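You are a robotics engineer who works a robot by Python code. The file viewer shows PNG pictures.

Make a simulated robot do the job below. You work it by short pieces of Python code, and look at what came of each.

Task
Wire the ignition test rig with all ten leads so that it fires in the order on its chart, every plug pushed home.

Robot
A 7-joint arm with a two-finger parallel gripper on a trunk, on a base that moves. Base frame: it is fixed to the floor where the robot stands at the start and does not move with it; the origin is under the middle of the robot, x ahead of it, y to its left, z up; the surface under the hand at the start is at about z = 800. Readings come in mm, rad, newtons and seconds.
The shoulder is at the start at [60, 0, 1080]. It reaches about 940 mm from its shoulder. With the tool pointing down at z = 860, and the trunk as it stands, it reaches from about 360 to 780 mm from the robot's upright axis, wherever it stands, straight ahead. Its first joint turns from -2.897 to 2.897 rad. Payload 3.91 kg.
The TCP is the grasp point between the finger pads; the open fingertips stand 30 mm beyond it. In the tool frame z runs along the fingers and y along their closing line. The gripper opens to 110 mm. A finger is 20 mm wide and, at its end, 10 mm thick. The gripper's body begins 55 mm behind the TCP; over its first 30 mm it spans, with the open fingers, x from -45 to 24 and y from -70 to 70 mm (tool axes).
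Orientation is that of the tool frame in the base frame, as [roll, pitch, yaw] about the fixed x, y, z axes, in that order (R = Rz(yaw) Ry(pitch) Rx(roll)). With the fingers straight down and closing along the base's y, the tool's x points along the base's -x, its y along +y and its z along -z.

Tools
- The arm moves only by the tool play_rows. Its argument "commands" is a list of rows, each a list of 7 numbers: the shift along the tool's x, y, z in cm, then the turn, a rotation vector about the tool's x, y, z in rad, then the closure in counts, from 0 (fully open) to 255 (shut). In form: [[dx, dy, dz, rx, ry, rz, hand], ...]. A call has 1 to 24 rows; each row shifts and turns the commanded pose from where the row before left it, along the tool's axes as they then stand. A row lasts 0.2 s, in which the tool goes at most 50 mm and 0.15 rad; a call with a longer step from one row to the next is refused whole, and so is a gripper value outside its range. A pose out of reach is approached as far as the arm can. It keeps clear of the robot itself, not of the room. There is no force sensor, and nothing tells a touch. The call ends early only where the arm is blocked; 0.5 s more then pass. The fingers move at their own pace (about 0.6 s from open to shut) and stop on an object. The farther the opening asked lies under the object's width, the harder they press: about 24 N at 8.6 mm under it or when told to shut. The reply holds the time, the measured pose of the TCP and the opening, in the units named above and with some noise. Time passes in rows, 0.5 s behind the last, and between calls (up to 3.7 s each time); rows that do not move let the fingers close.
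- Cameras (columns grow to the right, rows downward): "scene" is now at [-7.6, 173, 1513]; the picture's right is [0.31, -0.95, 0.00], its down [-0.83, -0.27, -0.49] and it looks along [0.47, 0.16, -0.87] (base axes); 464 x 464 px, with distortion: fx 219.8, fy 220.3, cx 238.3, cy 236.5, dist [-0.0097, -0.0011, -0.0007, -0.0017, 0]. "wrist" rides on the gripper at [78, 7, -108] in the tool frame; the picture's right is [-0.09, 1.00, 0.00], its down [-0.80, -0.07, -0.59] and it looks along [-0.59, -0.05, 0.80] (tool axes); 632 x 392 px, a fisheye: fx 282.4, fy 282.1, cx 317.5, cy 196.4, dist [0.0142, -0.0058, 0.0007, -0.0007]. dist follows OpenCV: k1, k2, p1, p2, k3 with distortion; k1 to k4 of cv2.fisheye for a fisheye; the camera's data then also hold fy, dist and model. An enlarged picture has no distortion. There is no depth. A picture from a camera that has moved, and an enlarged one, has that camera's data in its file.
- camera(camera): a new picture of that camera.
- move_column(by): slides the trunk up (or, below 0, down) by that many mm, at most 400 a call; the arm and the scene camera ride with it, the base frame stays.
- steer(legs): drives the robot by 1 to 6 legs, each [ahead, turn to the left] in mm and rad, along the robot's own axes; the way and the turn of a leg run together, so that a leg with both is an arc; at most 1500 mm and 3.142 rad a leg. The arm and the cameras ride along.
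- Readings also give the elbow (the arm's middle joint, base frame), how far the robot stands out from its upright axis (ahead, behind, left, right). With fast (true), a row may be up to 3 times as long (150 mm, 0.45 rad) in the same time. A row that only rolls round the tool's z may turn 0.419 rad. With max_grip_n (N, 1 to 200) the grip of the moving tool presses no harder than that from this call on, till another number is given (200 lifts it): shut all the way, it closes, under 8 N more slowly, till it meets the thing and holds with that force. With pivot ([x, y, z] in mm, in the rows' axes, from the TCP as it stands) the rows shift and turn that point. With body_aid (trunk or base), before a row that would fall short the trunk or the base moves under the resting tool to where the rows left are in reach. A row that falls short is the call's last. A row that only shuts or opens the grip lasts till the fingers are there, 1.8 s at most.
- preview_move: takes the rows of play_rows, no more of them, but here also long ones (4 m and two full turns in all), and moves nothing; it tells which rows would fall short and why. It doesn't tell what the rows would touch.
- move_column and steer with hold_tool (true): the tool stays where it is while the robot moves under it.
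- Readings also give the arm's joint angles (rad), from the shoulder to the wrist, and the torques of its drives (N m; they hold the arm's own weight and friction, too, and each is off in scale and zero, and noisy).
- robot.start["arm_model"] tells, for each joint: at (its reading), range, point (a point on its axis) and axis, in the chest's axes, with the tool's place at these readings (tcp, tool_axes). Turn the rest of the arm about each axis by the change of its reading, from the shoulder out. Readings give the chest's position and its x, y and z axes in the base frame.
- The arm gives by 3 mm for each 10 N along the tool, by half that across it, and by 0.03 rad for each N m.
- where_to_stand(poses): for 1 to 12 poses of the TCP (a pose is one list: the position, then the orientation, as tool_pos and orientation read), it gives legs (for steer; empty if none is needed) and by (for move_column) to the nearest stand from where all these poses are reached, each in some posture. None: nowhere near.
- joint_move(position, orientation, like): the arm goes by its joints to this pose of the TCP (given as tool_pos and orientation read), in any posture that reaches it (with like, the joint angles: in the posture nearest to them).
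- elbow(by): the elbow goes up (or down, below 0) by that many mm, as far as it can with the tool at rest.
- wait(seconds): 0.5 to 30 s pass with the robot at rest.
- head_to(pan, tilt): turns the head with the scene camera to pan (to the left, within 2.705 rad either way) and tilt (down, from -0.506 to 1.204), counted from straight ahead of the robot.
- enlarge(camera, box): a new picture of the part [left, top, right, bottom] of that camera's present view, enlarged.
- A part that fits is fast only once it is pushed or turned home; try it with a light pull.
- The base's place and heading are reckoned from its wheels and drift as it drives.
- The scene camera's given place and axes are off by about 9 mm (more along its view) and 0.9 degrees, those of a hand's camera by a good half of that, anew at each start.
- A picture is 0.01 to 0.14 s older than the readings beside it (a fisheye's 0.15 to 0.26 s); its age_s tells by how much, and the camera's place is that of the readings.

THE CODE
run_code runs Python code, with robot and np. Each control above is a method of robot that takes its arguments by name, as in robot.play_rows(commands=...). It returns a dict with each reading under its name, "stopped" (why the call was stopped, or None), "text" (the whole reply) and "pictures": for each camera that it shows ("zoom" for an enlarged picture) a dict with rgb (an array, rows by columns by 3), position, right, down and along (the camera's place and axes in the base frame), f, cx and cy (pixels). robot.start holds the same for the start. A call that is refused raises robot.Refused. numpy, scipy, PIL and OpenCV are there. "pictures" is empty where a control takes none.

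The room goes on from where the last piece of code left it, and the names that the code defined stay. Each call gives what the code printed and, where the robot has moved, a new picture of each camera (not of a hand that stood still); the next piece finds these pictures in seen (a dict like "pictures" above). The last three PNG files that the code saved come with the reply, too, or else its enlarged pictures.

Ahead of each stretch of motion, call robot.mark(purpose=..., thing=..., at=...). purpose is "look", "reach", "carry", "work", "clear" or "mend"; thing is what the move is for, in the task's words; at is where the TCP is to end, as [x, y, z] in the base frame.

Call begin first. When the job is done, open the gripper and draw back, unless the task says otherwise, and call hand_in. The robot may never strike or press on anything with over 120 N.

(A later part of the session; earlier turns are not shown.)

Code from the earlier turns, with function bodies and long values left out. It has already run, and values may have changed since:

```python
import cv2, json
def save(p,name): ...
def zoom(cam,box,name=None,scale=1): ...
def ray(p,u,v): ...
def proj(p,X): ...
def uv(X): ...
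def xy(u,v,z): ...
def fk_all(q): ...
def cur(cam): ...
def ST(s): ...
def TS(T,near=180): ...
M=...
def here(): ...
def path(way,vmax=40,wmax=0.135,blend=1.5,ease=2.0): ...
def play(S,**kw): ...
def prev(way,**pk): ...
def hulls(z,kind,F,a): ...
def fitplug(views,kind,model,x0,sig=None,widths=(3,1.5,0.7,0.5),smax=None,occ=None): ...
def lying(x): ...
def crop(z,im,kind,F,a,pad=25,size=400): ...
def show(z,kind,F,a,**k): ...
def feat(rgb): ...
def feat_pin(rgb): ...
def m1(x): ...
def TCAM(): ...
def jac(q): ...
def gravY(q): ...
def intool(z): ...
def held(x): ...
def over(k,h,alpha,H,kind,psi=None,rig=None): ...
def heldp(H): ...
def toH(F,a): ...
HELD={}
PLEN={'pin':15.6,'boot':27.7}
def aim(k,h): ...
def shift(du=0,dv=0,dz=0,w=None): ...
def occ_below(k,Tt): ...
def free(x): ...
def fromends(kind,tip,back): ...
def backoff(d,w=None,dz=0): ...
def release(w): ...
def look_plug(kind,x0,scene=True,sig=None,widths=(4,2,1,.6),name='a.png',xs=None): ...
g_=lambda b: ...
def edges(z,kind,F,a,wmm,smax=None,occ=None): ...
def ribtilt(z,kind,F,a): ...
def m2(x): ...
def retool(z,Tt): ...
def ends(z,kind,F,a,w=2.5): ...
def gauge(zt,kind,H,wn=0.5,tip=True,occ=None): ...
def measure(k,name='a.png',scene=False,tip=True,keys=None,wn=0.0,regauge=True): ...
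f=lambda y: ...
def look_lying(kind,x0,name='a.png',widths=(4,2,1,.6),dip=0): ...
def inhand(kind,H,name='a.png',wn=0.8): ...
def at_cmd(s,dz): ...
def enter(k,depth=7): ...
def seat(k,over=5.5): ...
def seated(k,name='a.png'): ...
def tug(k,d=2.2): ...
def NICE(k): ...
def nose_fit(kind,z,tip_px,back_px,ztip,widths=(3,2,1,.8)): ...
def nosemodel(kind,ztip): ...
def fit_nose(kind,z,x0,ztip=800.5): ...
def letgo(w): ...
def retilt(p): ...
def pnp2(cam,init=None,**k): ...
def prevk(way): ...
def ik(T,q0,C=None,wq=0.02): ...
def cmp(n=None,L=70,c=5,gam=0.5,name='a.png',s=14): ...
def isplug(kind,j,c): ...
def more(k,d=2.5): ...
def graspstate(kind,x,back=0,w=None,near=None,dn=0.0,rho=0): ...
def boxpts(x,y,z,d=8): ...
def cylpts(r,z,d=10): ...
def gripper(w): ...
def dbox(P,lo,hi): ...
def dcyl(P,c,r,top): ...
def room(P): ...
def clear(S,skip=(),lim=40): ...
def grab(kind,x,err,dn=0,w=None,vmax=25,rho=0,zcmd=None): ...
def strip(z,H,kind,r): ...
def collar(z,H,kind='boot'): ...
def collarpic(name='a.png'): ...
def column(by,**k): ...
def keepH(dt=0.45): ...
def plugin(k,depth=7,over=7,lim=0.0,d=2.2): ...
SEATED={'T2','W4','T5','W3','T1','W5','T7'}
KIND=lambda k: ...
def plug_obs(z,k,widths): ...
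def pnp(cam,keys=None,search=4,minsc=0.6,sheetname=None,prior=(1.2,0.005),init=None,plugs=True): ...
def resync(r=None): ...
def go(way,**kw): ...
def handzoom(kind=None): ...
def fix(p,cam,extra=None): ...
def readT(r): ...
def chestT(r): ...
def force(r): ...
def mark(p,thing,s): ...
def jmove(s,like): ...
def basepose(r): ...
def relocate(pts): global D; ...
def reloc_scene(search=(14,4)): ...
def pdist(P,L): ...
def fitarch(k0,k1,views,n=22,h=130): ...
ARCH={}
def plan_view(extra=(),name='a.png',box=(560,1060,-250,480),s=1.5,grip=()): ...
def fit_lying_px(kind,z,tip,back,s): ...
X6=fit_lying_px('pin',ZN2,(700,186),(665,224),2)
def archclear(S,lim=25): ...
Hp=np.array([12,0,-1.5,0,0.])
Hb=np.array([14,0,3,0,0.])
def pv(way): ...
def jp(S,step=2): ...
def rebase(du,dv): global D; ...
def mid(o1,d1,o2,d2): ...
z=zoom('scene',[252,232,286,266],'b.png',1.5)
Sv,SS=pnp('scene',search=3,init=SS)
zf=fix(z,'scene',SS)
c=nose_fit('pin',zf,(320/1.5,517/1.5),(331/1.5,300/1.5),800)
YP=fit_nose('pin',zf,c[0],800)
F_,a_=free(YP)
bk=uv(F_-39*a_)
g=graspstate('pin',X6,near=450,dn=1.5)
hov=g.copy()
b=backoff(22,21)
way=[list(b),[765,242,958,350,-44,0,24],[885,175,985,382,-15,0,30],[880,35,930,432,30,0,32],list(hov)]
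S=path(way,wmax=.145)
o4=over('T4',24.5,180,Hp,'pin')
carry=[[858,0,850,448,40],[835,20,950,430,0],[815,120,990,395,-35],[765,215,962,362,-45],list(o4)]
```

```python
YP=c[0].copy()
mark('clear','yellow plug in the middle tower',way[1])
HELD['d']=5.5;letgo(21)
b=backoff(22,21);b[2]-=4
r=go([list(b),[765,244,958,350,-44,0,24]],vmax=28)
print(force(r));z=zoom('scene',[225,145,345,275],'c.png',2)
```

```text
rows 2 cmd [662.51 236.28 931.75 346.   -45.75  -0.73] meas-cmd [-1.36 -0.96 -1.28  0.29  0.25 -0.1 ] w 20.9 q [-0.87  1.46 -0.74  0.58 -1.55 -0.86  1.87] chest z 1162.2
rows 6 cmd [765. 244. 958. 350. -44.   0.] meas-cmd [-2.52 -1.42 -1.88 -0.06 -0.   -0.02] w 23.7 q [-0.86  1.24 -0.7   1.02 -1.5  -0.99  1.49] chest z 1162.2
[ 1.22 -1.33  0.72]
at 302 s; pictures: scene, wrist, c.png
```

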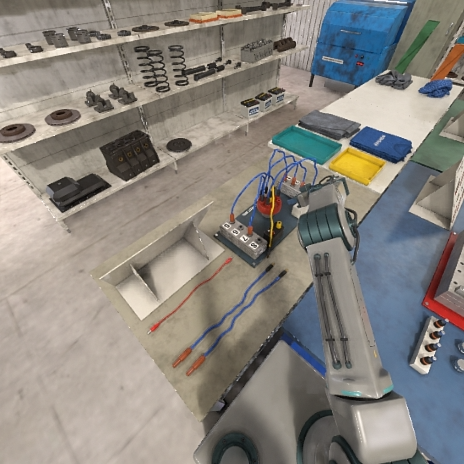

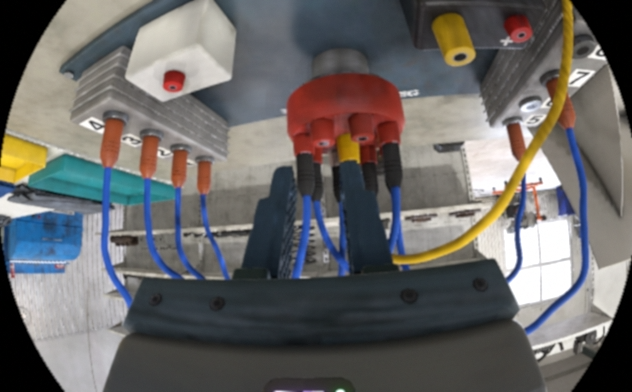

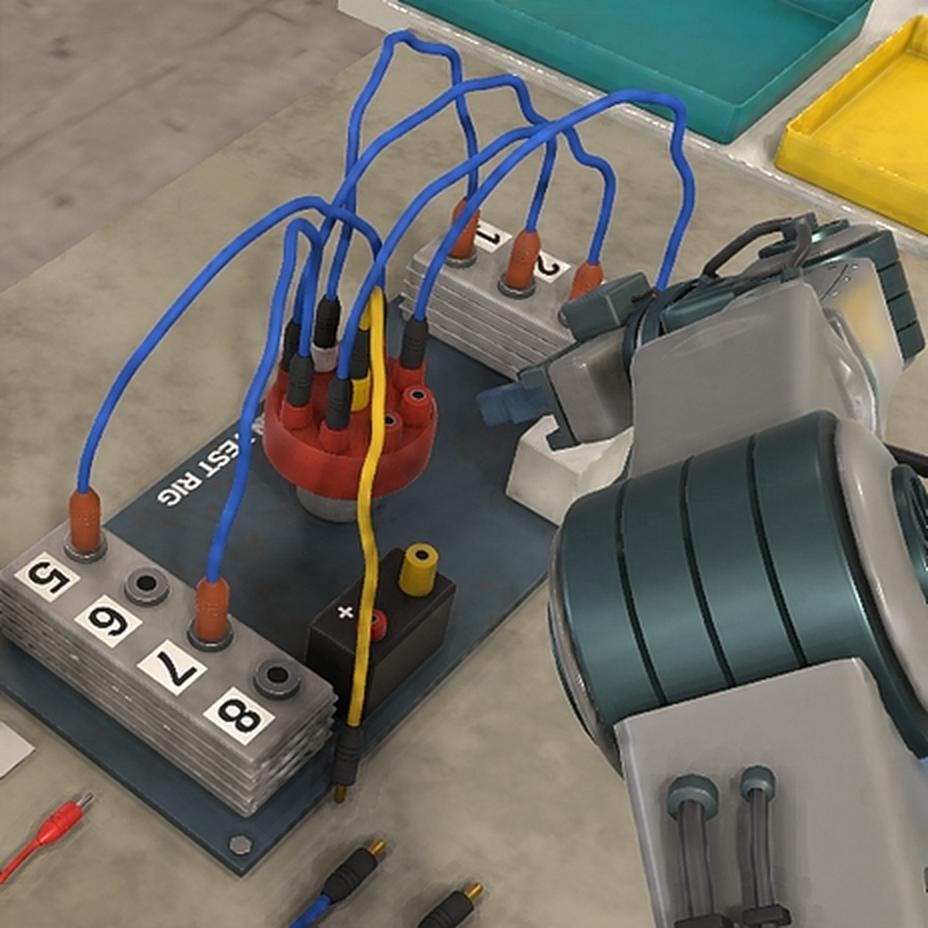

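```python
Wv,xs=pnp2('wrist');Sv,SS=pnp('scene',search=3,init=SS);zf=fix(z,'scene',SS)
def onpoly(Wv,px,zf,L,s=2,lo=40,hi=400):
    o,d=ray(Wv,*px);t=np.arange(lo,hi,0.5);P=o+t[:,None]*d;e=pdist(proj(zf,P),(np.array(L)+.5)/s-.5);i=np.argmin(np.abs(e));return np.r_[uv(P[i]),e[i]]
LY=[(372,295),(378,300),(378,400),(375,450),(364,500),(368,545),(371,575),(365,630),(358,690),(352,728)]
for px in[(393,258),(430,256),(465,238),(497,210),(520,170),(548,125),(566,75),(569,30),(566,2)]: print(onpoly(Wv,px,zf,LY))
LF=[(214,580),(222,535),(240,490),(246,420),(270,355),(285,280),(293,230),(305,224),(316,245),(311,290),(303,355)]
print()
for px in[(570,130),(580,175),(586,230),(580,275),(555,308),(527,328)]: print(onpoly(Wv,px,zf,LF))
Pm=ARCH[('T6','W7')];print(np.round(proj(zf,np.array([xy(*p_) for p_ in Pm]))*2).tolist())
save(cv2.resize(cur('wrist')['rgb'],None,fx=2,fy=2,interpolation=cv2.INTER_CUBIC),'a.png')
```

```text
pnp wrist ['t0', 't2', 'T3', 'T4', 't5', 't6', 't7', 'w1', 'w2', 'W6', 'w3', 'w7', 'w4', 'W8', 'V12', 'CY', 'CP'] med 0.10 max 0.56 slack [-1.7  -0.86 -0.81] [ 2.03  2.03 -3.  ]
pnp scene ['T3', 'W6', 'W8', 'CY'] med 0.11 max 0.15 slack [ 7.37  2.59 -2.8 ] [ 0.24 -1.37 -0.16]
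[ 687.97  204.78 1006.75    0.1 ]
[ 707.99  178.36 1006.55    0.08]
[726.74 156.4  996.09   0.13]
[741.84 137.22 981.15   0.07]
[751.52 120.87 959.4    0.18]
[769.2  102.94 937.68   0.15]
[785.1   87.28 912.17   0.07]
[794.51  74.6  883.71   0.11]
[800.31  67.7  863.19   0.15]

[711.68  36.06 921.29   0.1 ]
[714.08  38.95 960.66   0.01]
[ 718.74   45.05 1004.68    0.05]
[ 714.9    51.37 1039.24    0.11]
[ 708.98   73.86 1062.37    0.23]
[ 697.79   94.75 1077.63    0.13]
[[303.0, 351.0], [306.0, 322.0], [308.0, 295.0], [309.0, 271.0], [309.0, 250.0], [307.0, 233.0], [305.0, 221.0], [301.0, 215.0], [296.0, 214.0], [290.0, 220.0], [283.0, 232.0], [275.0, 250.0], [267.0, 274.0], [259.0, 302.0], [250.0, 335.0], [242.0, 370.0], [235.0, 407.0], [228.0, 445.0], [223.0, 482.0], [218.0, 517.0], [215.0, 549.0], [213.0, 578.0]]
at 302 s; pictures: a.png
```

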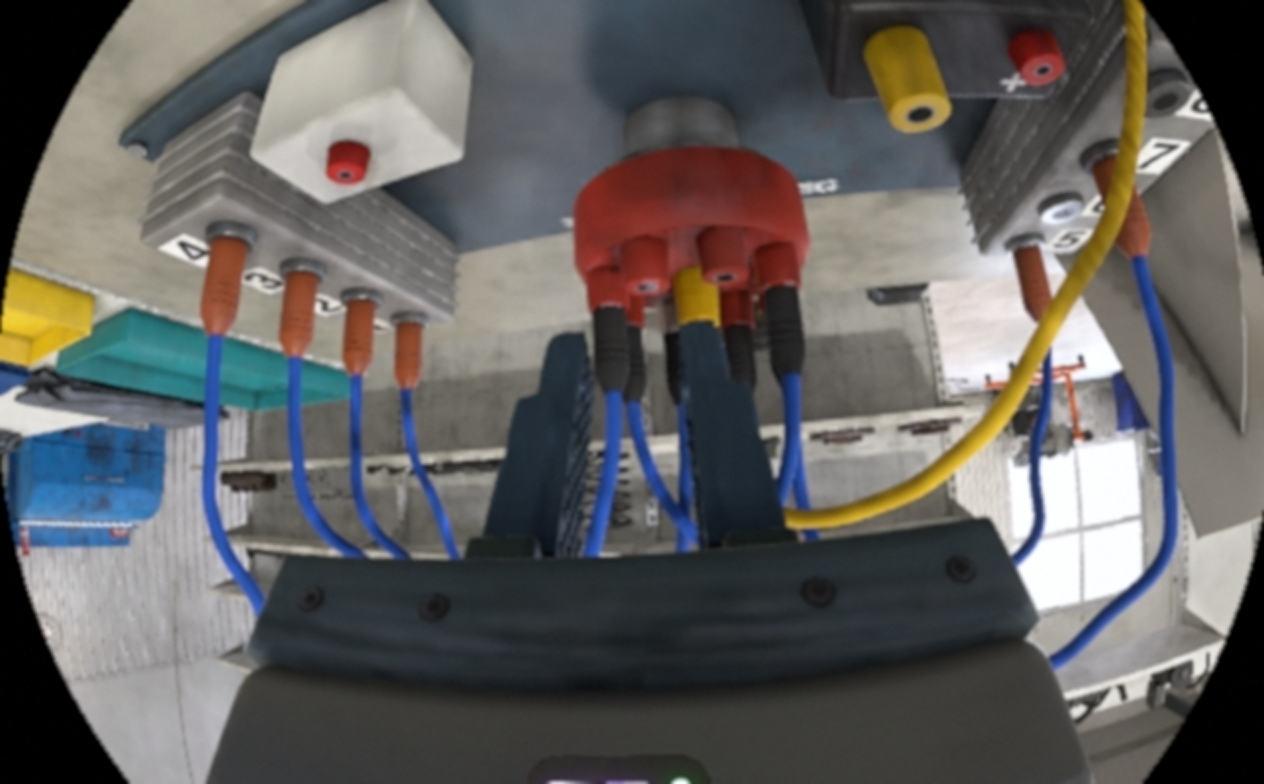

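```python
ARCH[('Yf','x')]=np.array([(660,236,957),(664,231,985),(675,219,1002),(688,205,1007),(708,178,1007),(727,156,996),(742,137,981),(769,103,938),(794,75,884),(803,62,855),(818,36,800)],float)
way=[[885,175,985,382,-15,0,30],[885,35,930,432,30,0,32],list(hov)]
S=path(way,wmax=.145);clear(S,lim=25);archclear(S,lim=40)
mark('reach','pin plug of the blue lead for cylinder 6',g)
r=go(way,vmax=42,wmax=0.145)
x,err,Wv=look_lying('pin',X6,widths=(6,4,2,1,.6))
```

```text
clearances {}
arches {}
rows 19 cmd [860.03  -0.32 868.   449.65  45.     0.  ] meas-cmd [-2.31 -3.05  0.7  -0.2   0.04 -0.27] w 32.1 q [-1.89  1.3  -0.96  1.92 -2.15 -0.15  0.55] chest z 1164.3
plug [857.67  12.73 807.01  89.15   0.  ] (155, 0.046477563522789395, 0.8064516129032258) [-0.01 -0.  ] tool-cmd [-1.45 -2.15  1.01 -0.16  0.06 -0.26]
at 307 s; pictures: scene, wrist, a.png
```

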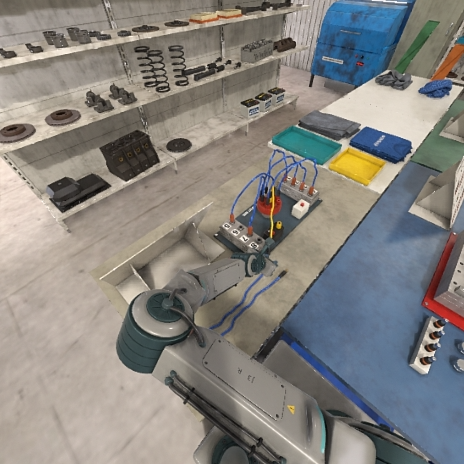

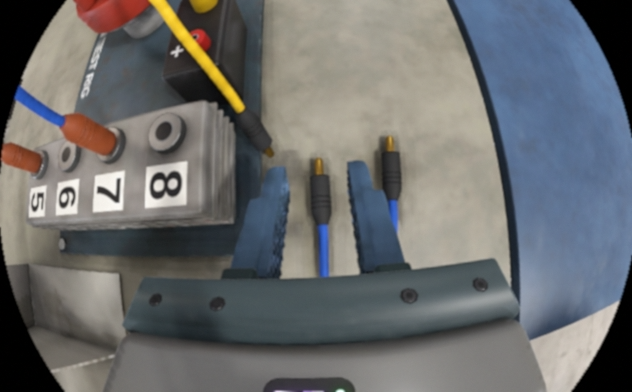

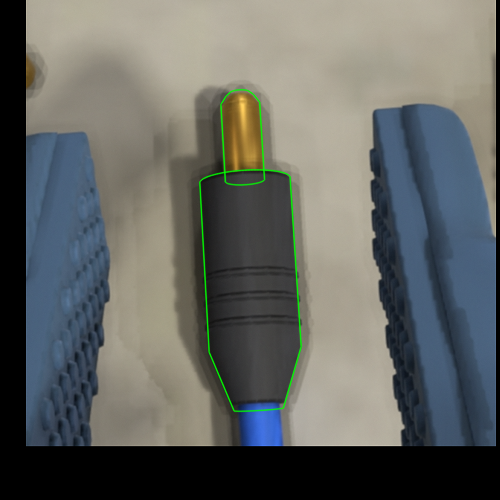

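```python
r=grab('pin',x,err,dn=1.7,w=26)
inhand('pin',[12,0,-1.5,0,0])
keepH()
o4=over('T4',24.5,178,HELD['H'],'pin');o4[:3]+=[0.5,1.5,0]
carry=[[858,0,850,448,40],[840,10,950,432,2],[822,120,995,395,-34],[770,212,965,360,-45],list(o4+[12,0,0,0,0,0])]
S=path(carry);S[:,6]=14;clear(S,lim=25);archclear(S,lim=30);jp(S,2);prev(carry)
S=np.array([np.r_[o4,14],np.r_[o4,14]-[0,0,25,0,0,0,0]]);clear(S,lim=25);archclear(S)
```

```text
rows 6 cmd [858.95   2.88 807.7  449.15  45.     0.  ] meas-cmd [-1.08 -3.57 -0.1  -0.19  0.32 -0.19] w 14.0 q [-1.85  1.43 -0.9   1.83 -2.08 -0.11  0.58] chest z 1164.4
F [-1.07  0.01  2.49]
in hand [12.51 -0.1  -0.96  0.2  -0.19] tip n -0.91 left [ 0. -0.] (0.13681811376568115, 0.6256983240223464)
clearances {'fingers-table': (11, 0), 'fingers-plugs': (25, 21)}
arches {'fingers-T5': (26, 21)}
0 [859.   2. 817. 449.  44.] [-1.82  1.38 -0.88  1.84 -2.09 -0.11  0.55] 0.0
2 [855.   2. 865. 446.  34.] [-1.77  1.23 -0.94  1.84 -2.16 -0.33  0.51] 0.0
4 [849.   5. 901. 440.  20.] [-1.66  1.12 -0.97  1.74 -2.22 -0.64  0.54] 0.0
6 [842.   9. 937. 434.   7.] [-1.51  1.05 -0.95  1.61 -2.24 -0.92  0.58] 0.0
8 [837.  31. 959. 425.  -5.] [-1.34  1.05 -0.91  1.45 -2.2  -1.15  0.67] 0.0
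10 [831.  63. 972. 414. -15.] [-1.17  1.07 -0.85  1.3  -2.11 -1.31  0.8 ] 0.0
12 [826.  95. 985. 403. -26.] [-1.02  1.1  -0.79  1.19 -1.99 -1.41  0.91] 0.0
14 [817. 129. 991. 392. -35.] [-0.91  1.12 -0.73  1.12 -1.85 -1.41  1.03] 0.0
16 [796. 166. 980. 377. -40.] [-0.86  1.16 -0.69  1.09 -1.71 -1.3   1.18] 0.0
18 [772. 203. 967. 363. -44.] [-0.84  1.2  -0.66  1.06 -1.58 -1.14  1.31] 0.0
20 [721. 220. 950. 358. -46.] [-0.84  1.31 -0.65  0.86 -1.54 -1.04  1.48] 0.0
21 [712. 221. 948. 358. -46.] [-0.84  1.34 -0.65  0.81 -1.55 -1.03  1.51] 0.0
22 every row is in reach
clearances {'fingers-plugs': (10, 1), 'fingers-cap': (23, 1), 'fingers-towers': (5, 1)}
arches {'fingers-T5': (14, 0), 'body-Yf': (10, 1)}
at 309 s; pictures: scene, wrist, a.png
```

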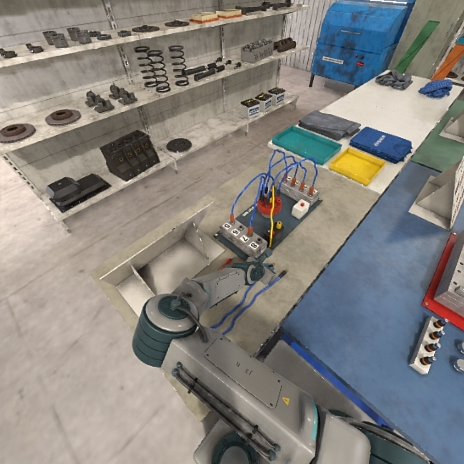

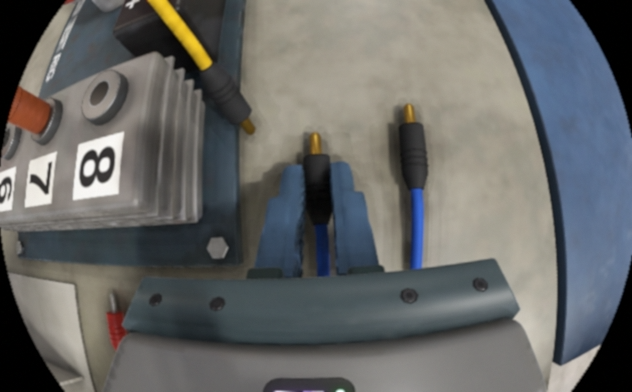

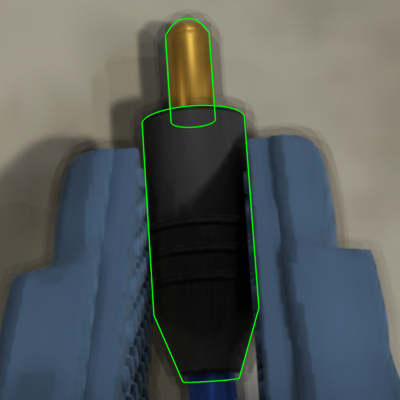

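```python
carry=[[858,0,850,448,40],[835,10,945,432,2],[812,120,985,395,-34],[760,214,960,360,-45],list(o4)]
mark('carry','pin plug of the lead for cylinder 6 to its cap tower',o4)
r=go(carry,vmax=36,wmax=0.135)
HELD.pop('slack',None)
off=measure('T4',regauge=False);cmp(name='b.png')
z=zoom('scene',[225,165,345,295],'c.png',2)
```

```text
rows 22 cmd [700.39 221.06 947.74 358.   -45.94  -0.19] meas-cmd [-2.68 -1.47  0.48  0.42  0.05  0.17] w 13.9 q [-0.83  1.36 -0.64  0.74 -1.57 -1.01  1.56] chest z 1165.5
pnp wrist ['t0', 't2', 'T3', 'T4', 't5', 'w1', 'w2', 'W6', 'w4', 'V12'] med 0.12 max 0.64 slack [-0.3  -2.53 -1.78] [ 3.02  0.21 -1.14]
tool-cmd [-1.27 -0.83 -2.62  0.32  0.12  0.21] 
tip-sock [-0.71  0.77  6.38] face-sock [-0.75  0.71 21.88] lean deg [0.13 0.21] F [ 0.85 -0.63  0.51]
at 314 s; pictures: scene, wrist, a.png, b.png, c.png
```

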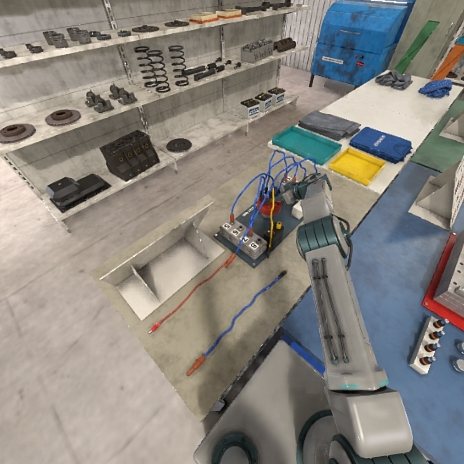

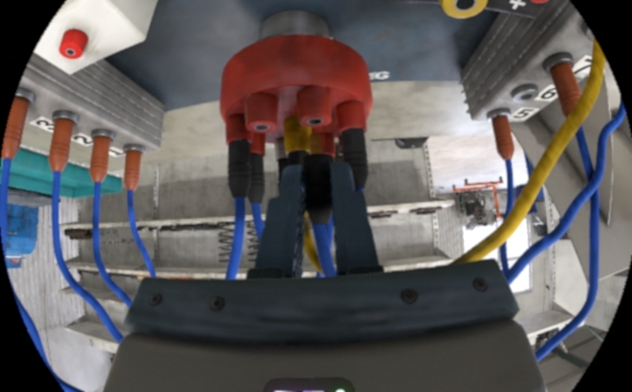

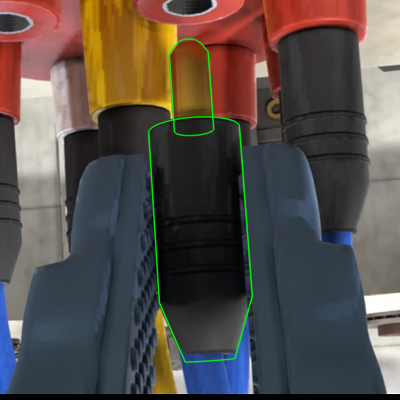

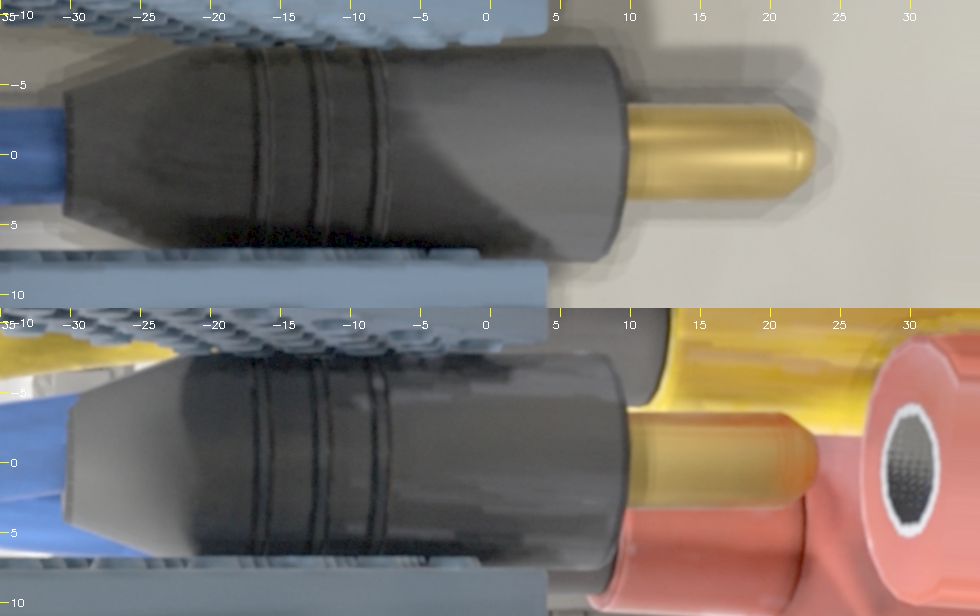

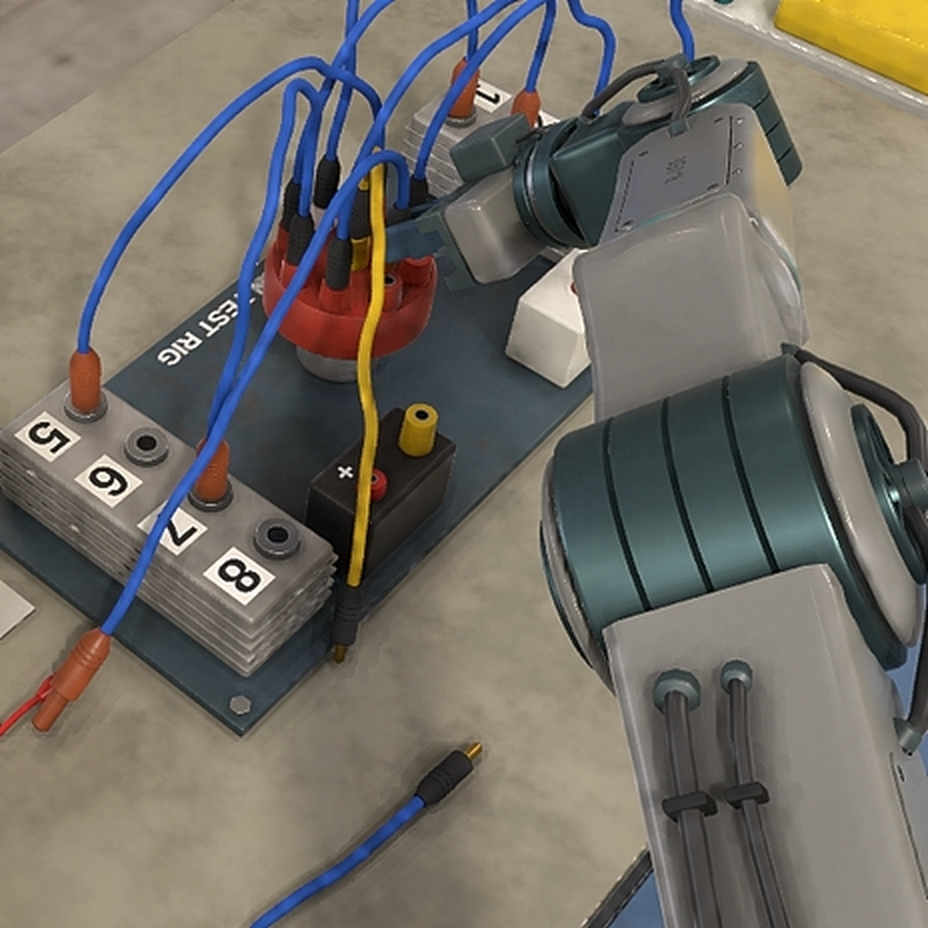

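```python
keepH(0.3);off=measure('T4',regauge=False,name=None)
mark('work','push the plug into '+NICE('T4'),at_cmd(aim('T4',0),-15.5))
r=play(np.array([at_cmd(aim('T4',3.5),0),at_cmd(aim('T4',2.0),0)]))
off=measure('T4',regauge=False,name=None)
if np.hypot(*off[:2])<1.2:
    if enter('T4',6): print('gap',seat('T4',8.5))
    else: print('did not enter');measure('T4',regauge=False)
```

```text
pnp wrist ['t0', 't2', 'T3', 'T4', 't5', 'w1', 'w2', 'W6', 'w4', 'V12'] med 0.12 max 0.65 slack [-0.3  -2.52 -1.79] [ 3.1   0.23 -1.15]
tool-cmd [-1.27 -0.83 -2.61  0.32  0.13  0.21] 
tip-sock [-0.86  0.77  6.39] face-sock [-0.82  0.71 21.89] lean deg [-0.12  0.22] F [ 0.85 -0.63  0.51]
rows 2 cmd [701.19 220.39 943.36 358.   -45.82  -0.41] meas-cmd [-2.96 -1.71  0.71 -0.16  0.33  0.1 ] w 13.9 q [-0.84  1.36 -0.64  0.75 -1.57 -1.01  1.57] chest z 1165.5
pnp wrist ['t2', 'T3', 'T4', 't5', 'w1', 'w5', 'w2', 'W6', 'w3', 'w4', 'V12'] med 0.18 max 0.70 slack [-2.19  1.28 -1.47] [-0.31  3.46 -5.46]
tool-cmd [-1.05  0.33  0.03  0.06  0.19  0.23] 
tip-sock [0.26 1.17 4.64] face-sock [ 0.24  1.16 20.14] lean deg [0.07 0.02] F [ 0.02  0.43 -0.45]
rows 5 cmd [700.96 219.23 932.72 358.   -45.89  -0.43] meas-cmd [-2.47 -2.17  0.72 -0.02 -0.06  0.32] w 13.9 q [-0.83  1.37 -0.63  0.75 -1.56 -1.    1.54] chest z 1165.5
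pnp wrist ['t2', 'T3', 't5', 'w1', 'w2', 'W6', 'w7', 'w4', 'V12', 'CY', 'CP'] med 0.18 max 0.63 slack [-0.2  -0.7  -2.37] [ 1.09 -4.82 -2.82]
tool-cmd [-0.31  0.1   0.13 -0.3  -0.05  0.49] 
tip-sock [ 0.62 -0.09 -5.89] face-sock [ 0.68 -0.16  9.61] lean deg [-0.24  0.27] F [-1.36  2.79  2.23]
rows 5 cmd [700.96 219.23 914.72 358.   -45.89  -0.43] meas-cmd [-3.29 -1.19  9.74 -0.03 -0.64  0.61] w 13.9 q [-0.83  1.4  -0.62  0.74 -1.55 -0.99  1.52] chest z 1166.2
slip 0.11
pnp wrist ['t2', 'T3', 't5', 'w1', 'w5', 'w2', 'W6', 'w4', 'V12', 'CY', 'CP'] med 0.20 max 0.45 slack [-1.28 -1.36 -1.76] [3.69 1.82 0.08]
tool-cmd [-0.22  0.19  8.48  0.21 -0.42  0.52] 
tip-sock [  0.53   0.01 -15.65] face-sock [ 0.69 -0.07 -0.15] lean deg [-0.6   0.31] F [-1.41  2.57 14.89]
gap -0.15075571799127374
at 317 s; pictures: scene, wrist, a.png
```

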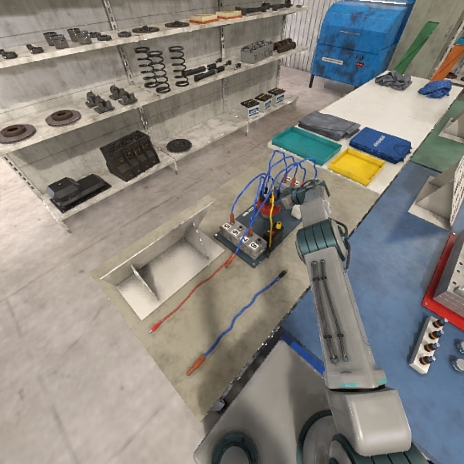

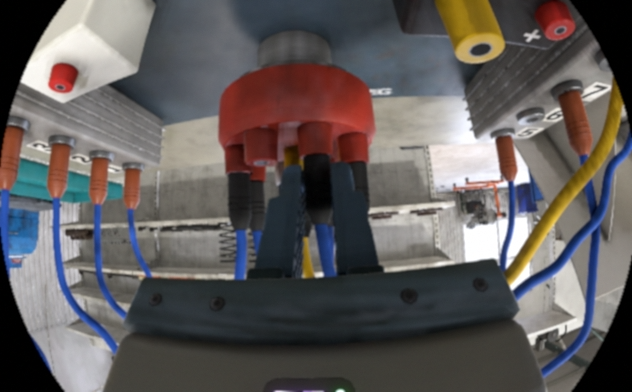

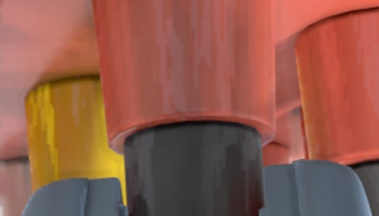

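```python
print('gap after pull',tug('T4',7.0))
Sv,SS=pnp('scene',search=3,init=SS)
z=zoom('scene',[212,243,250,281],'b.png',1.5);zc=zoom('scene',[205,165,325,285],'c.png',2)
```

```text
rows 2 cmd [700.96 219.23 930.17 358.   -45.89  -0.43] meas-cmd [-3.19 -1.79 -5.57 -0.2   0.57  0.28] w 13.9 q [-0.83  1.39 -0.63  0.74 -1.56 -0.99  1.54] chest z 1164.9
slip 0.00
pnp wrist ['t2', 'T3', 't5', 'w1', 'w5', 'w2', 'W6', 'w7', 'w4', 'V12', 'CY', 'CP'] med 0.22 max 0.64 slack [-0.57 -1.45 -1.77] [ 0.71  2.94 -3.44]
tool-cmd [-0.56  0.26 -6.95  0.03  0.46  0.29] 
tip-sock [  0.61  -0.05 -15.65] face-sock [ 0.54 -0.06 -0.15] lean deg [0.27 0.05] F [-1.05  3.62 -5.13]
gap after pull -0.15053689659976044
pnp scene ['W6', 'W8', 'CY', 'CP'] med 0.14 max 0.24 slack [ 7.49  2.7  -2.89] [ 0.33 -1.6   0.46]
at 318 s; pictures: scene, wrist, a.png, b.png, c.png
```

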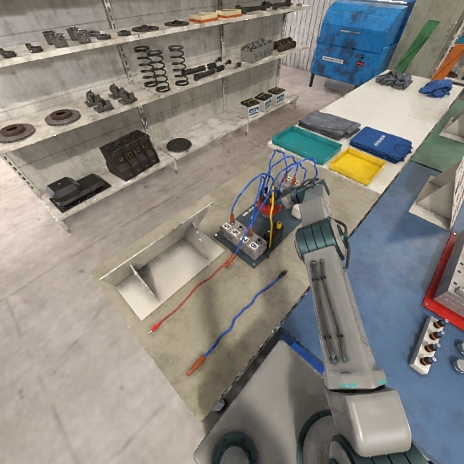

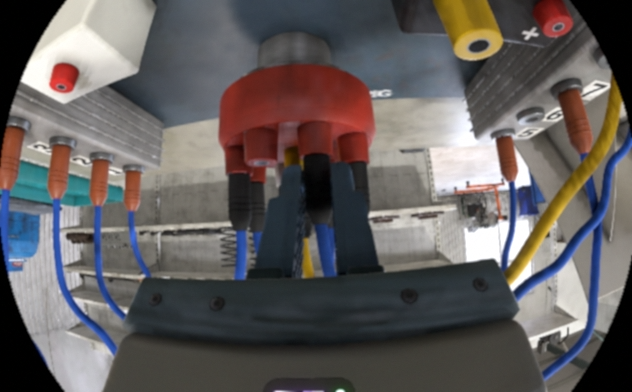

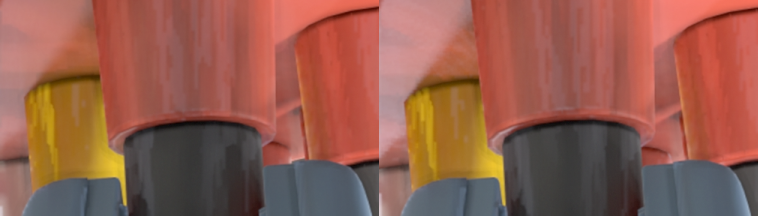

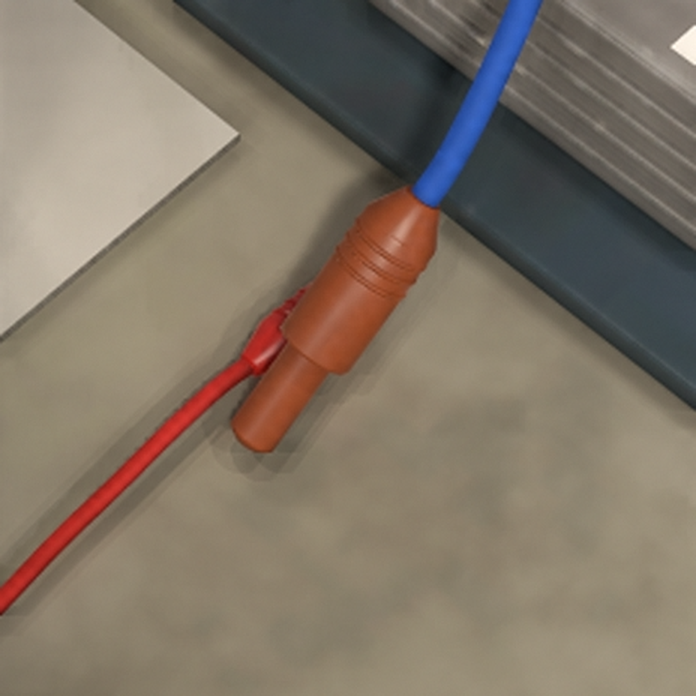

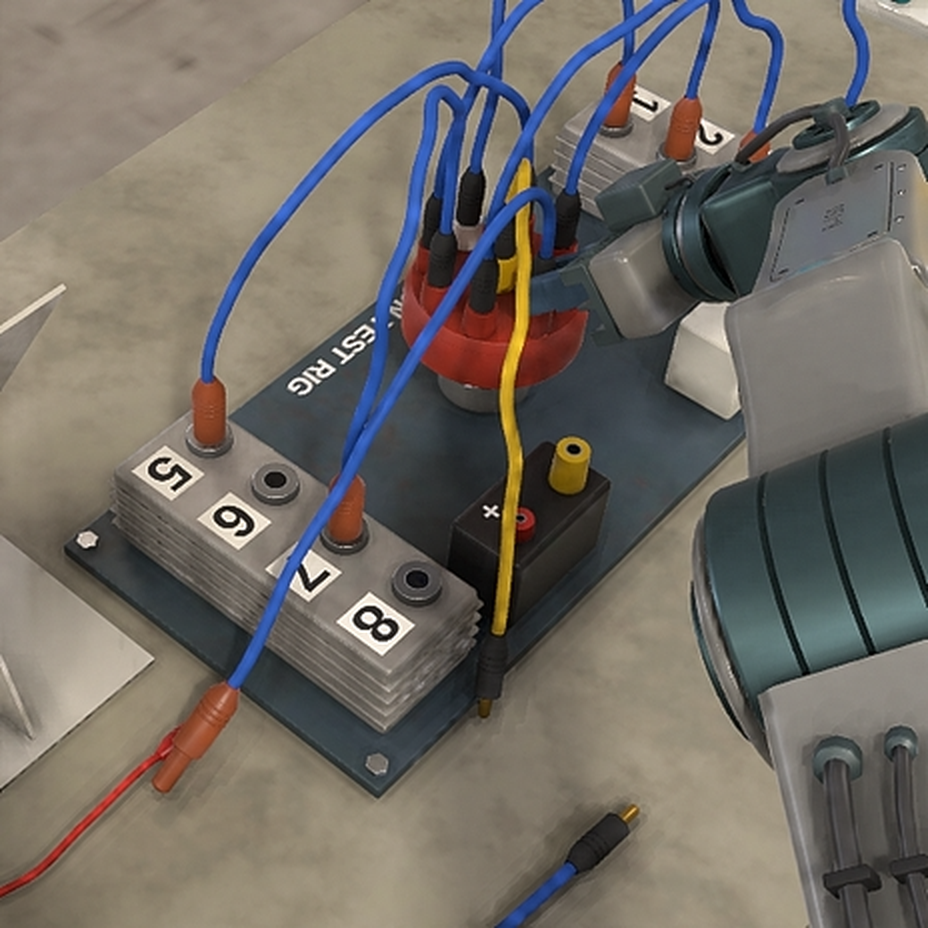

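```python
SEATED.add('T4')
zf=fix(z,'scene',SS);c=nose_fit('boot',zf,(253/1.5,438/1.5),(427/1.5,197/1.5),802);print(c)
BP=fit_nose('boot',zf,c[0],802);save(show(zf,'boot',*free(BP),pad=60),'a.png')
z2=zoom('scene',[256,180,284,208],'b.png',2)
z3=zoom('wrist',[470,130,632,360],'c.png',1)
```

```text
[array([ 723.02, -102.07,  821.11,  -97.71,   43.74]), array([715.89, -94.88, 806.02, -80.64,   8.37])]
plug [ 722.   -102.52  820.25  -96.07   41.32] (293, 0.09702435761044861, 0.7303754266211604)
at 318 s; pictures: a.png, b.png, c.png
```

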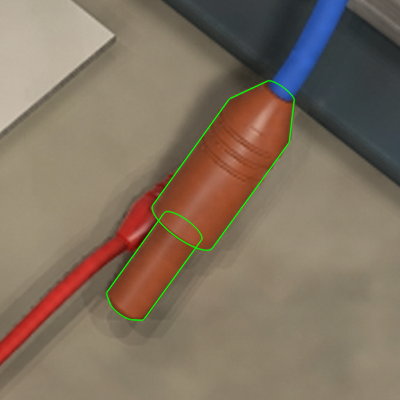

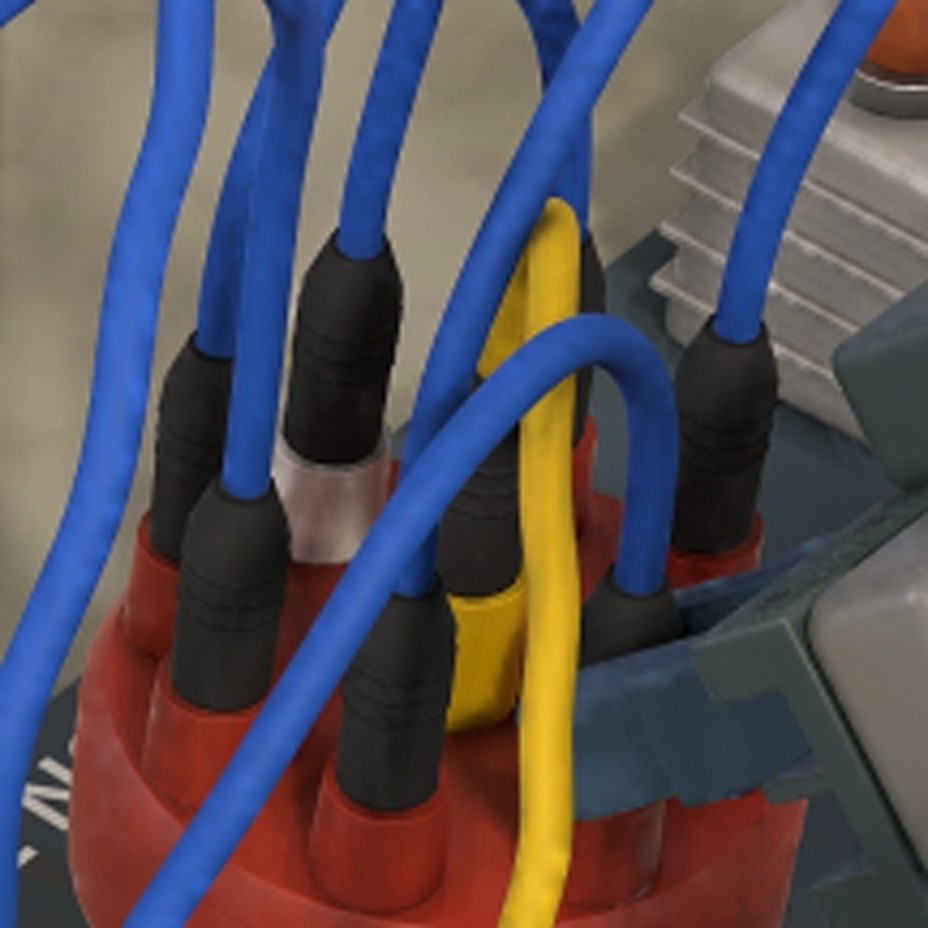

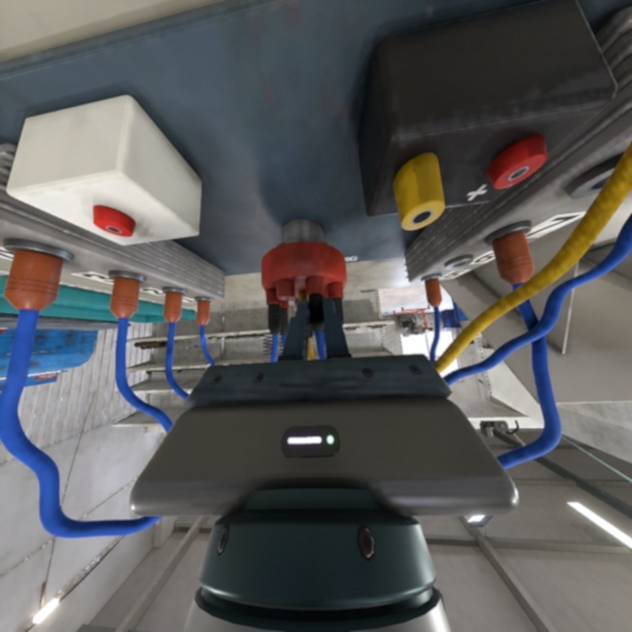

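```python
BP[3]%=360
ARCH[('T6','W7')]=np.array([(644,197,950),(645,194,1000),(652,178,1045),(665,150,1075),(682,120,1085),(698,95,1078),(709,74,1062),(715,51,1039),(719,45,1005),(714,39,961),(711,36,920)],float)
ARCH[('Gf','x')]=np.array([(699,220,950),(699,212,995),(700,190,1018),(708,140,1015),(720,80,985),(727,20,940),(728,-30,890),(725,-69,849),(722,-102,820)],float)
hv=graspstate('boot',BP,back=55,near=270);gb=graspstate('boot',BP,near=270,dn=-3);print(hv)
b=backoff(22,21);b[2]-=3
way=[list(b),[785,222,955,356,-44,0,24],[860,120,1010,325,-22,0,34],[815,-70,970,282,-2,0,38],[735,-95,900,266,3,0,38],list(hv)]
S=path(way,wmax=.14);clear(S,lim=30);archclear(S,lim=40);jp(S,2)
o=over('W6',PLEN['boot']+11,105,Hb,'boot')
carry=[[728,-85,900,266,-5],[745,-20,1060,275,-30],[720,55,1150,280,-45],[655,50,1130,283,-45],[655,28,1020,285,-45],list(o)]
print(pv(way+[gb]+carry)['text'])
```

```text
[723.48 -88.55 884.38 263.93   3.68   0.    38.  ]
clearances {'fingers-towers': (18, 0), 'fingers-plugs': (0, 0)}
arches {'fingers-T5': (23, 0), 'fingers-Yf': (39, 0), 'body-Yf': (24, 0), 'fingers-Gf': (7, 0)}
0 [709. 219. 934. 358. -46.] [-0.83  1.35 -0.63  0.8  -1.56 -1.01  1.51] 0.0
2 [768. 219. 953. 356. -44.] [-0.85  1.21 -0.64  1.08 -1.54 -1.03  1.36] 0.0
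4 [809. 189. 973. 346. -37.] [-0.99  1.05 -0.73  1.38 -1.59 -0.92  1.45] 0.0
6 [840. 148. 995. 333. -28.] [-1.19  0.96 -0.88  1.57 -1.74 -0.84  1.76] 0.0
8 [ 854.  100. 1005.  320.  -20.] [-1.39  0.95 -1.03  1.66 -1.9  -0.86  2.15] 0.0
10 [841.  39. 993. 307. -13.] [-1.56  1.01 -1.12  1.69 -1.99 -0.92  2.56] 0.0
12 [826. -22. 980. 293.  -7.] [-1.69  1.06 -1.17  1.69 -2.04 -1.04  2.94] 0.0
14 [801. -72. 958. 280.  -1.] [-1.82  1.52 -1.59  1.71 -1.57 -1.56  3.  ] 23.6
16 [748. -90. 910. 269.   2.] [-1.76  1.27 -1.18  1.72 -1.57 -1.16  3.  ] 71.6
18 [723. -89. 884. 264.   4.] [-1.63  1.14 -0.9   1.7  -1.57 -0.89  3.  ] 86.1
would fall short: row 4, 5, 6, 7, 8, 9, 10, 11, 12, 13 (row 4: joint 7 at its end (1 is at the shoulder); short by 14.0 mm and 0.052 rad; another posture of the arm reaches the last pose; with body_aid the robot looks for a place from which the rows are in reach)
at 318 s; pictures: scene, wrist
```

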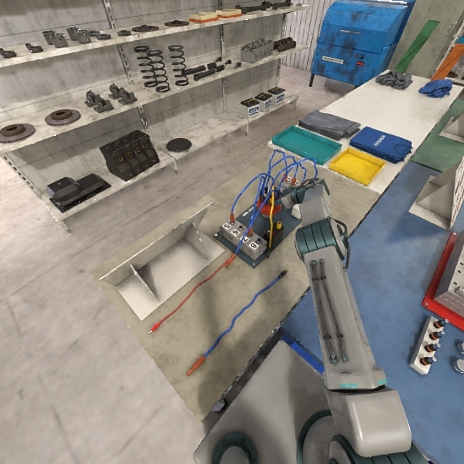

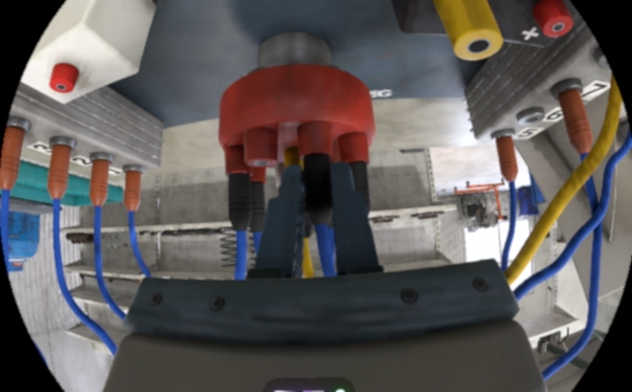

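```python
C_=chestT(M['last'])
def jsim(qa,qb,near,w=30,n=25):
    S=[];
    for t in np.linspace(0,1,n):
        s=TS(C_@fk_all(qa+(qb-qa)*t)[0],near);near=s[3];S.append(np.r_[s,w])
    return np.array(S)
for st,en in [([800,215,960,354,-44,0],hv),([860,150,1000,340,-40,0],hv),([860,150,1000,340,-40,0],[790,-90,960,272,0,0]),([860,100,1000,325,-40,0],[770,-95,930,268,0,0])]:
    qa=M['q'].copy()
    for t in np.linspace(0,1,6): qa,e=ik(ST(here()+(np.array(st)-here())*t),qa)
    qb,e=ik(ST(np.array(en[:6],float)),np.array([-1.1,.8,0,1.7,0,.7,.9]));print(qa,qb,e)
    S=jsim(qa,qb,st[3]);print(np.round(S[::4,:6]));clear(S,lim=50);archclear(S,lim=60)
```

```text
[-0.85  1.14 -0.64  1.23 -1.52 -1.02  1.28] [-1.11  1.02 -0.03  1.31  0.11  0.84  1.13] 0.00019866186351773308
[[800. 215. 960. 354. -44.  -0.]
 [744. 242. 980. 337. -53.   2.]
 [719. 251. 984. 319. -57.  -2.]
 [716. 229. 964. 302. -51.  -8.]
 [720. 164. 926. 285. -37. -11.]
 [723.  55. 891. 271. -18.  -8.]
 [723. -89. 884. 264.   4.  -0.]]
clearances {'fingers-plugs': (0, 10), 'fingers-towers': (10, 21), 'fingers-cap': (44, 15), 'camera-plugs': (40, 16), 'fingers-coil': (23, 19), 'body-plugs': (24, 19), 'fingers-bankR': (9, 22)}
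arches {'fingers-Yf': (-4, 13), 'fingers-Gf': (-4, 12), 'fingers-T5': (14, 14), 'body-Yf': (8, 13), 'fingers-T2': (41, 9), 'body-Gf': (-4, 12), 'fingers-T1': (54, 9), 'body-T6': (-4, 17), 'camera-Yf': (28, 11), 'body-T5': (58, 11), 'fingers-T6': (-4, 20), 'wrist-T6': (-4, 17), 'wrist-Yf': (56, 12), 'camera-Gf': (25, 15), 'wrist-Gf': (40, 15), 'camera-T6': (9, 17), 'body-T1': (46, 20)}
[-1.05  0.87 -0.73  1.72 -1.45 -0.84  1.25] [-1.11  1.02 -0.03  1.31  0.11  0.84  1.13] 0.00019866186351773308
[[ 860.  150. 1000.  340.  -40.   -0.]
 [ 810.  182.  999.  327.  -46.    3.]
 [ 781.  192.  989.  312.  -48.    1.]
 [ 765.  173.  963.  297.  -44.   -3.]
 [ 755.  119.  927.  283.  -33.   -6.]
 [ 742.   30.  894.  271.  -16.   -5.]
 [ 723.  -89.  884.  264.    4.   -0.]]
clearances {'fingers-towers': (14, 20), 'fingers-plugs': (0, 20), 'body-plugs': (38, 18), 'fingers-coil': (36, 18), 'fingers-bankR': (14, 22)}
arches {'fingers-Yf': (-4, 14), 'fingers-Gf': (-4, 19), 'body-T6': (-4, 16), 'body-Gf': (19, 17), 'body-Yf': (50, 15), 'wrist-T6': (14, 18), 'fingers-T6': (3, 19), 'camera-T6': (46, 16)}
[-1.05  0.87 -0.73  1.72 -1.45 -0.84  1.25] [-1.1   0.75 -0.04  1.62  0.04  0.78  1.01] 4.664472221911367e-05
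[[ 860.  150. 1000.  340.  -40.   -0.]
 [ 824.  176. 1010.  327.  -46.    3.]
 [ 807.  181. 1011.  313.  -48.    1.]
 [ 802.  160.  999.  299.  -44.   -2.]
 [ 801.  107.  978.  287.  -33.   -4.]
 [ 797.   22.  960.  277.  -18.   -3.]
 [ 790.  -90.  960.  272.   -0.   -0.]]
clearances {}
arches {'fingers-Yf': (30, 15), 'body-T6': (33, 18), 'fingers-Gf': (45, 20), 'fingers-T6': (49, 19)}
[-1.24  0.77 -0.75  1.94 -1.23 -0.6   1.28] [-1.13  0.83 -0.06  1.56  0.06  0.76  1.09] 7.869221318383281e-05
[[ 860.  100. 1000.  325.  -40.   -0.]
 [ 835.  120.  997.  314.  -43.    1.]
 [ 820.  121.  987.  303.  -42.   -0.]
 [ 810.  101.  969.  292.  -37.   -2.]
 [ 801.   57.  948.  282.  -28.   -3.]
 [ 788.   -9.  932.  273.  -15.   -2.]
 [ 770.  -95.  930.  268.    0.   -0.]]
clearances {}
arches {'fingers-Yf': (32, 14), 'body-T6': (34, 16), 'fingers-Gf': (33, 20), 'fingers-T6': (51, 18)}
at 318 s; pictures: none, as the robot has not moved
```

```python
st=[878,140,1010,338,-40,0,36];en=np.array([800,-100,965,272,0,0.])
mark('clear','pin plug in its cap tower',st)
HELD['d']=5.5;letgo(21)
b=backoff(22,21);b[2]-=3
r=go([list(b),[790,220,955,356,-44,0,24],st],vmax=34)
qb,e=ik(ST(en),np.array([-1.1,.8,0,1.7,0,.7,.9]));S=jsim(M['q'],qb,338);clear(S,lim=60);archclear(S,lim=70);print(qb,e)
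zc=zoom('scene',[205,165,325,285],'c.png',2)
```

```text
rows 2 cmd [700.96 219.23 924.67 358.   -45.89  -0.43] meas-cmd [-2.46 -3.23 -0.06 -0.02  0.28 -0.12] w 20.9 q [-0.83  1.39 -0.63  0.74 -1.56 -0.99  1.54] chest z 1165.3
rows 9 cmd [ 878.  140. 1010.  338.  -40.    0.] meas-cmd [-3.28 -4.64 -0.78 -0.1   0.01 -0.03] w 36.5 q [-1.07  0.8  -0.73  1.8  -1.45 -0.81  1.23] chest z 1163.2
clearances {}
arches {'fingers-Yf': (47, 15), 'body-T6': (50, 18), 'fingers-Gf': (59, 19), 'fingers-T6': (61, 18)}
[-1.11  0.71 -0.04  1.67  0.04  0.76  1.01] 3.7410363106500484e-05
at 321 s; pictures: scene, wrist, c.png
```

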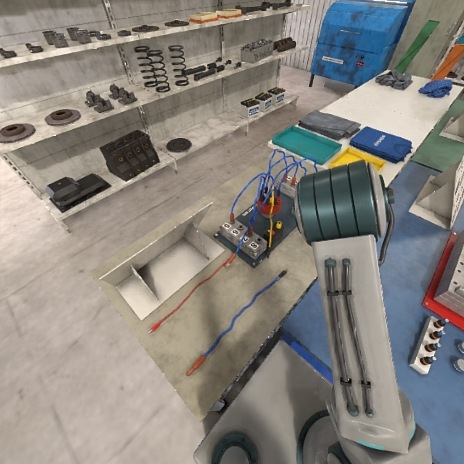

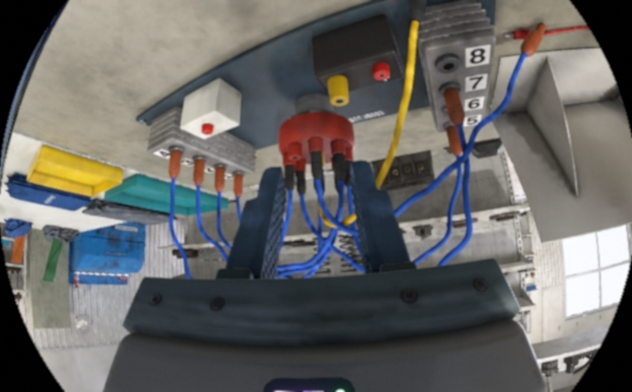

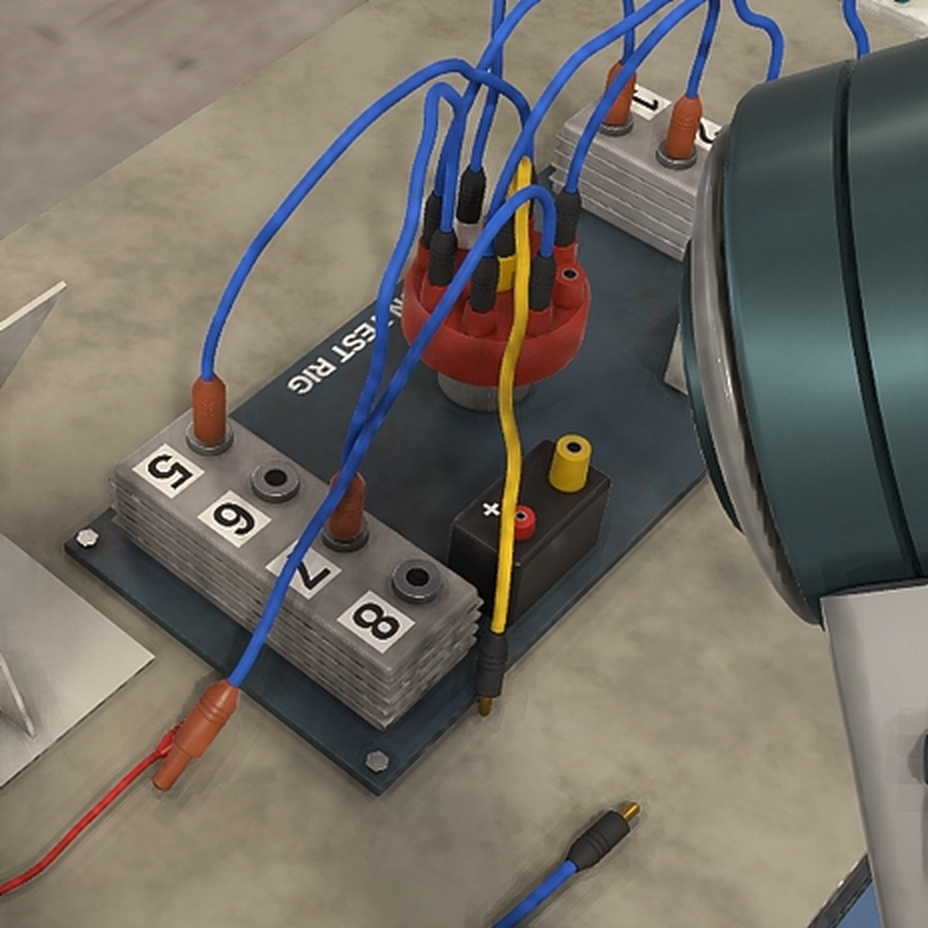

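```python
mark('reach','boot of the lead for cylinder 6',gb)
r=jmove(en,qb)
if not r['stopped']:
    r=go([[745,-97,912,266,3,0,38],list(hv)],vmax=36)
    x,err=look_plug('boot',BP,scene=False,sig=[8,8,3,10,12],widths=(6,4,2,1,.6))
```

```text
None meas-cmd [ 0.26  0.01 -0.3  -0.07 -0.   -0.03] q [-1.1   0.71 -0.03  1.67  0.03  0.76  1.02] 324.0
rows 6 cmd [723.48 -88.55 884.38 263.93   3.68   0.  ] meas-cmd [-1.31 -0.04  0.38 -0.19  0.05  0.09] w 37.3 q [-1.11  1.02 -0.02  1.3   0.11  0.85  1.14] chest z 1162.9
plug [ 719.69 -101.1   822.44  262.92   43.69] (270, 0.06542399444783792, 0.8555555555555555) tool-cmd [-1.48  0.9  -0.42 -0.29 -0.09  0.19]
at 326 s; pictures: scene, wrist, a.png
```

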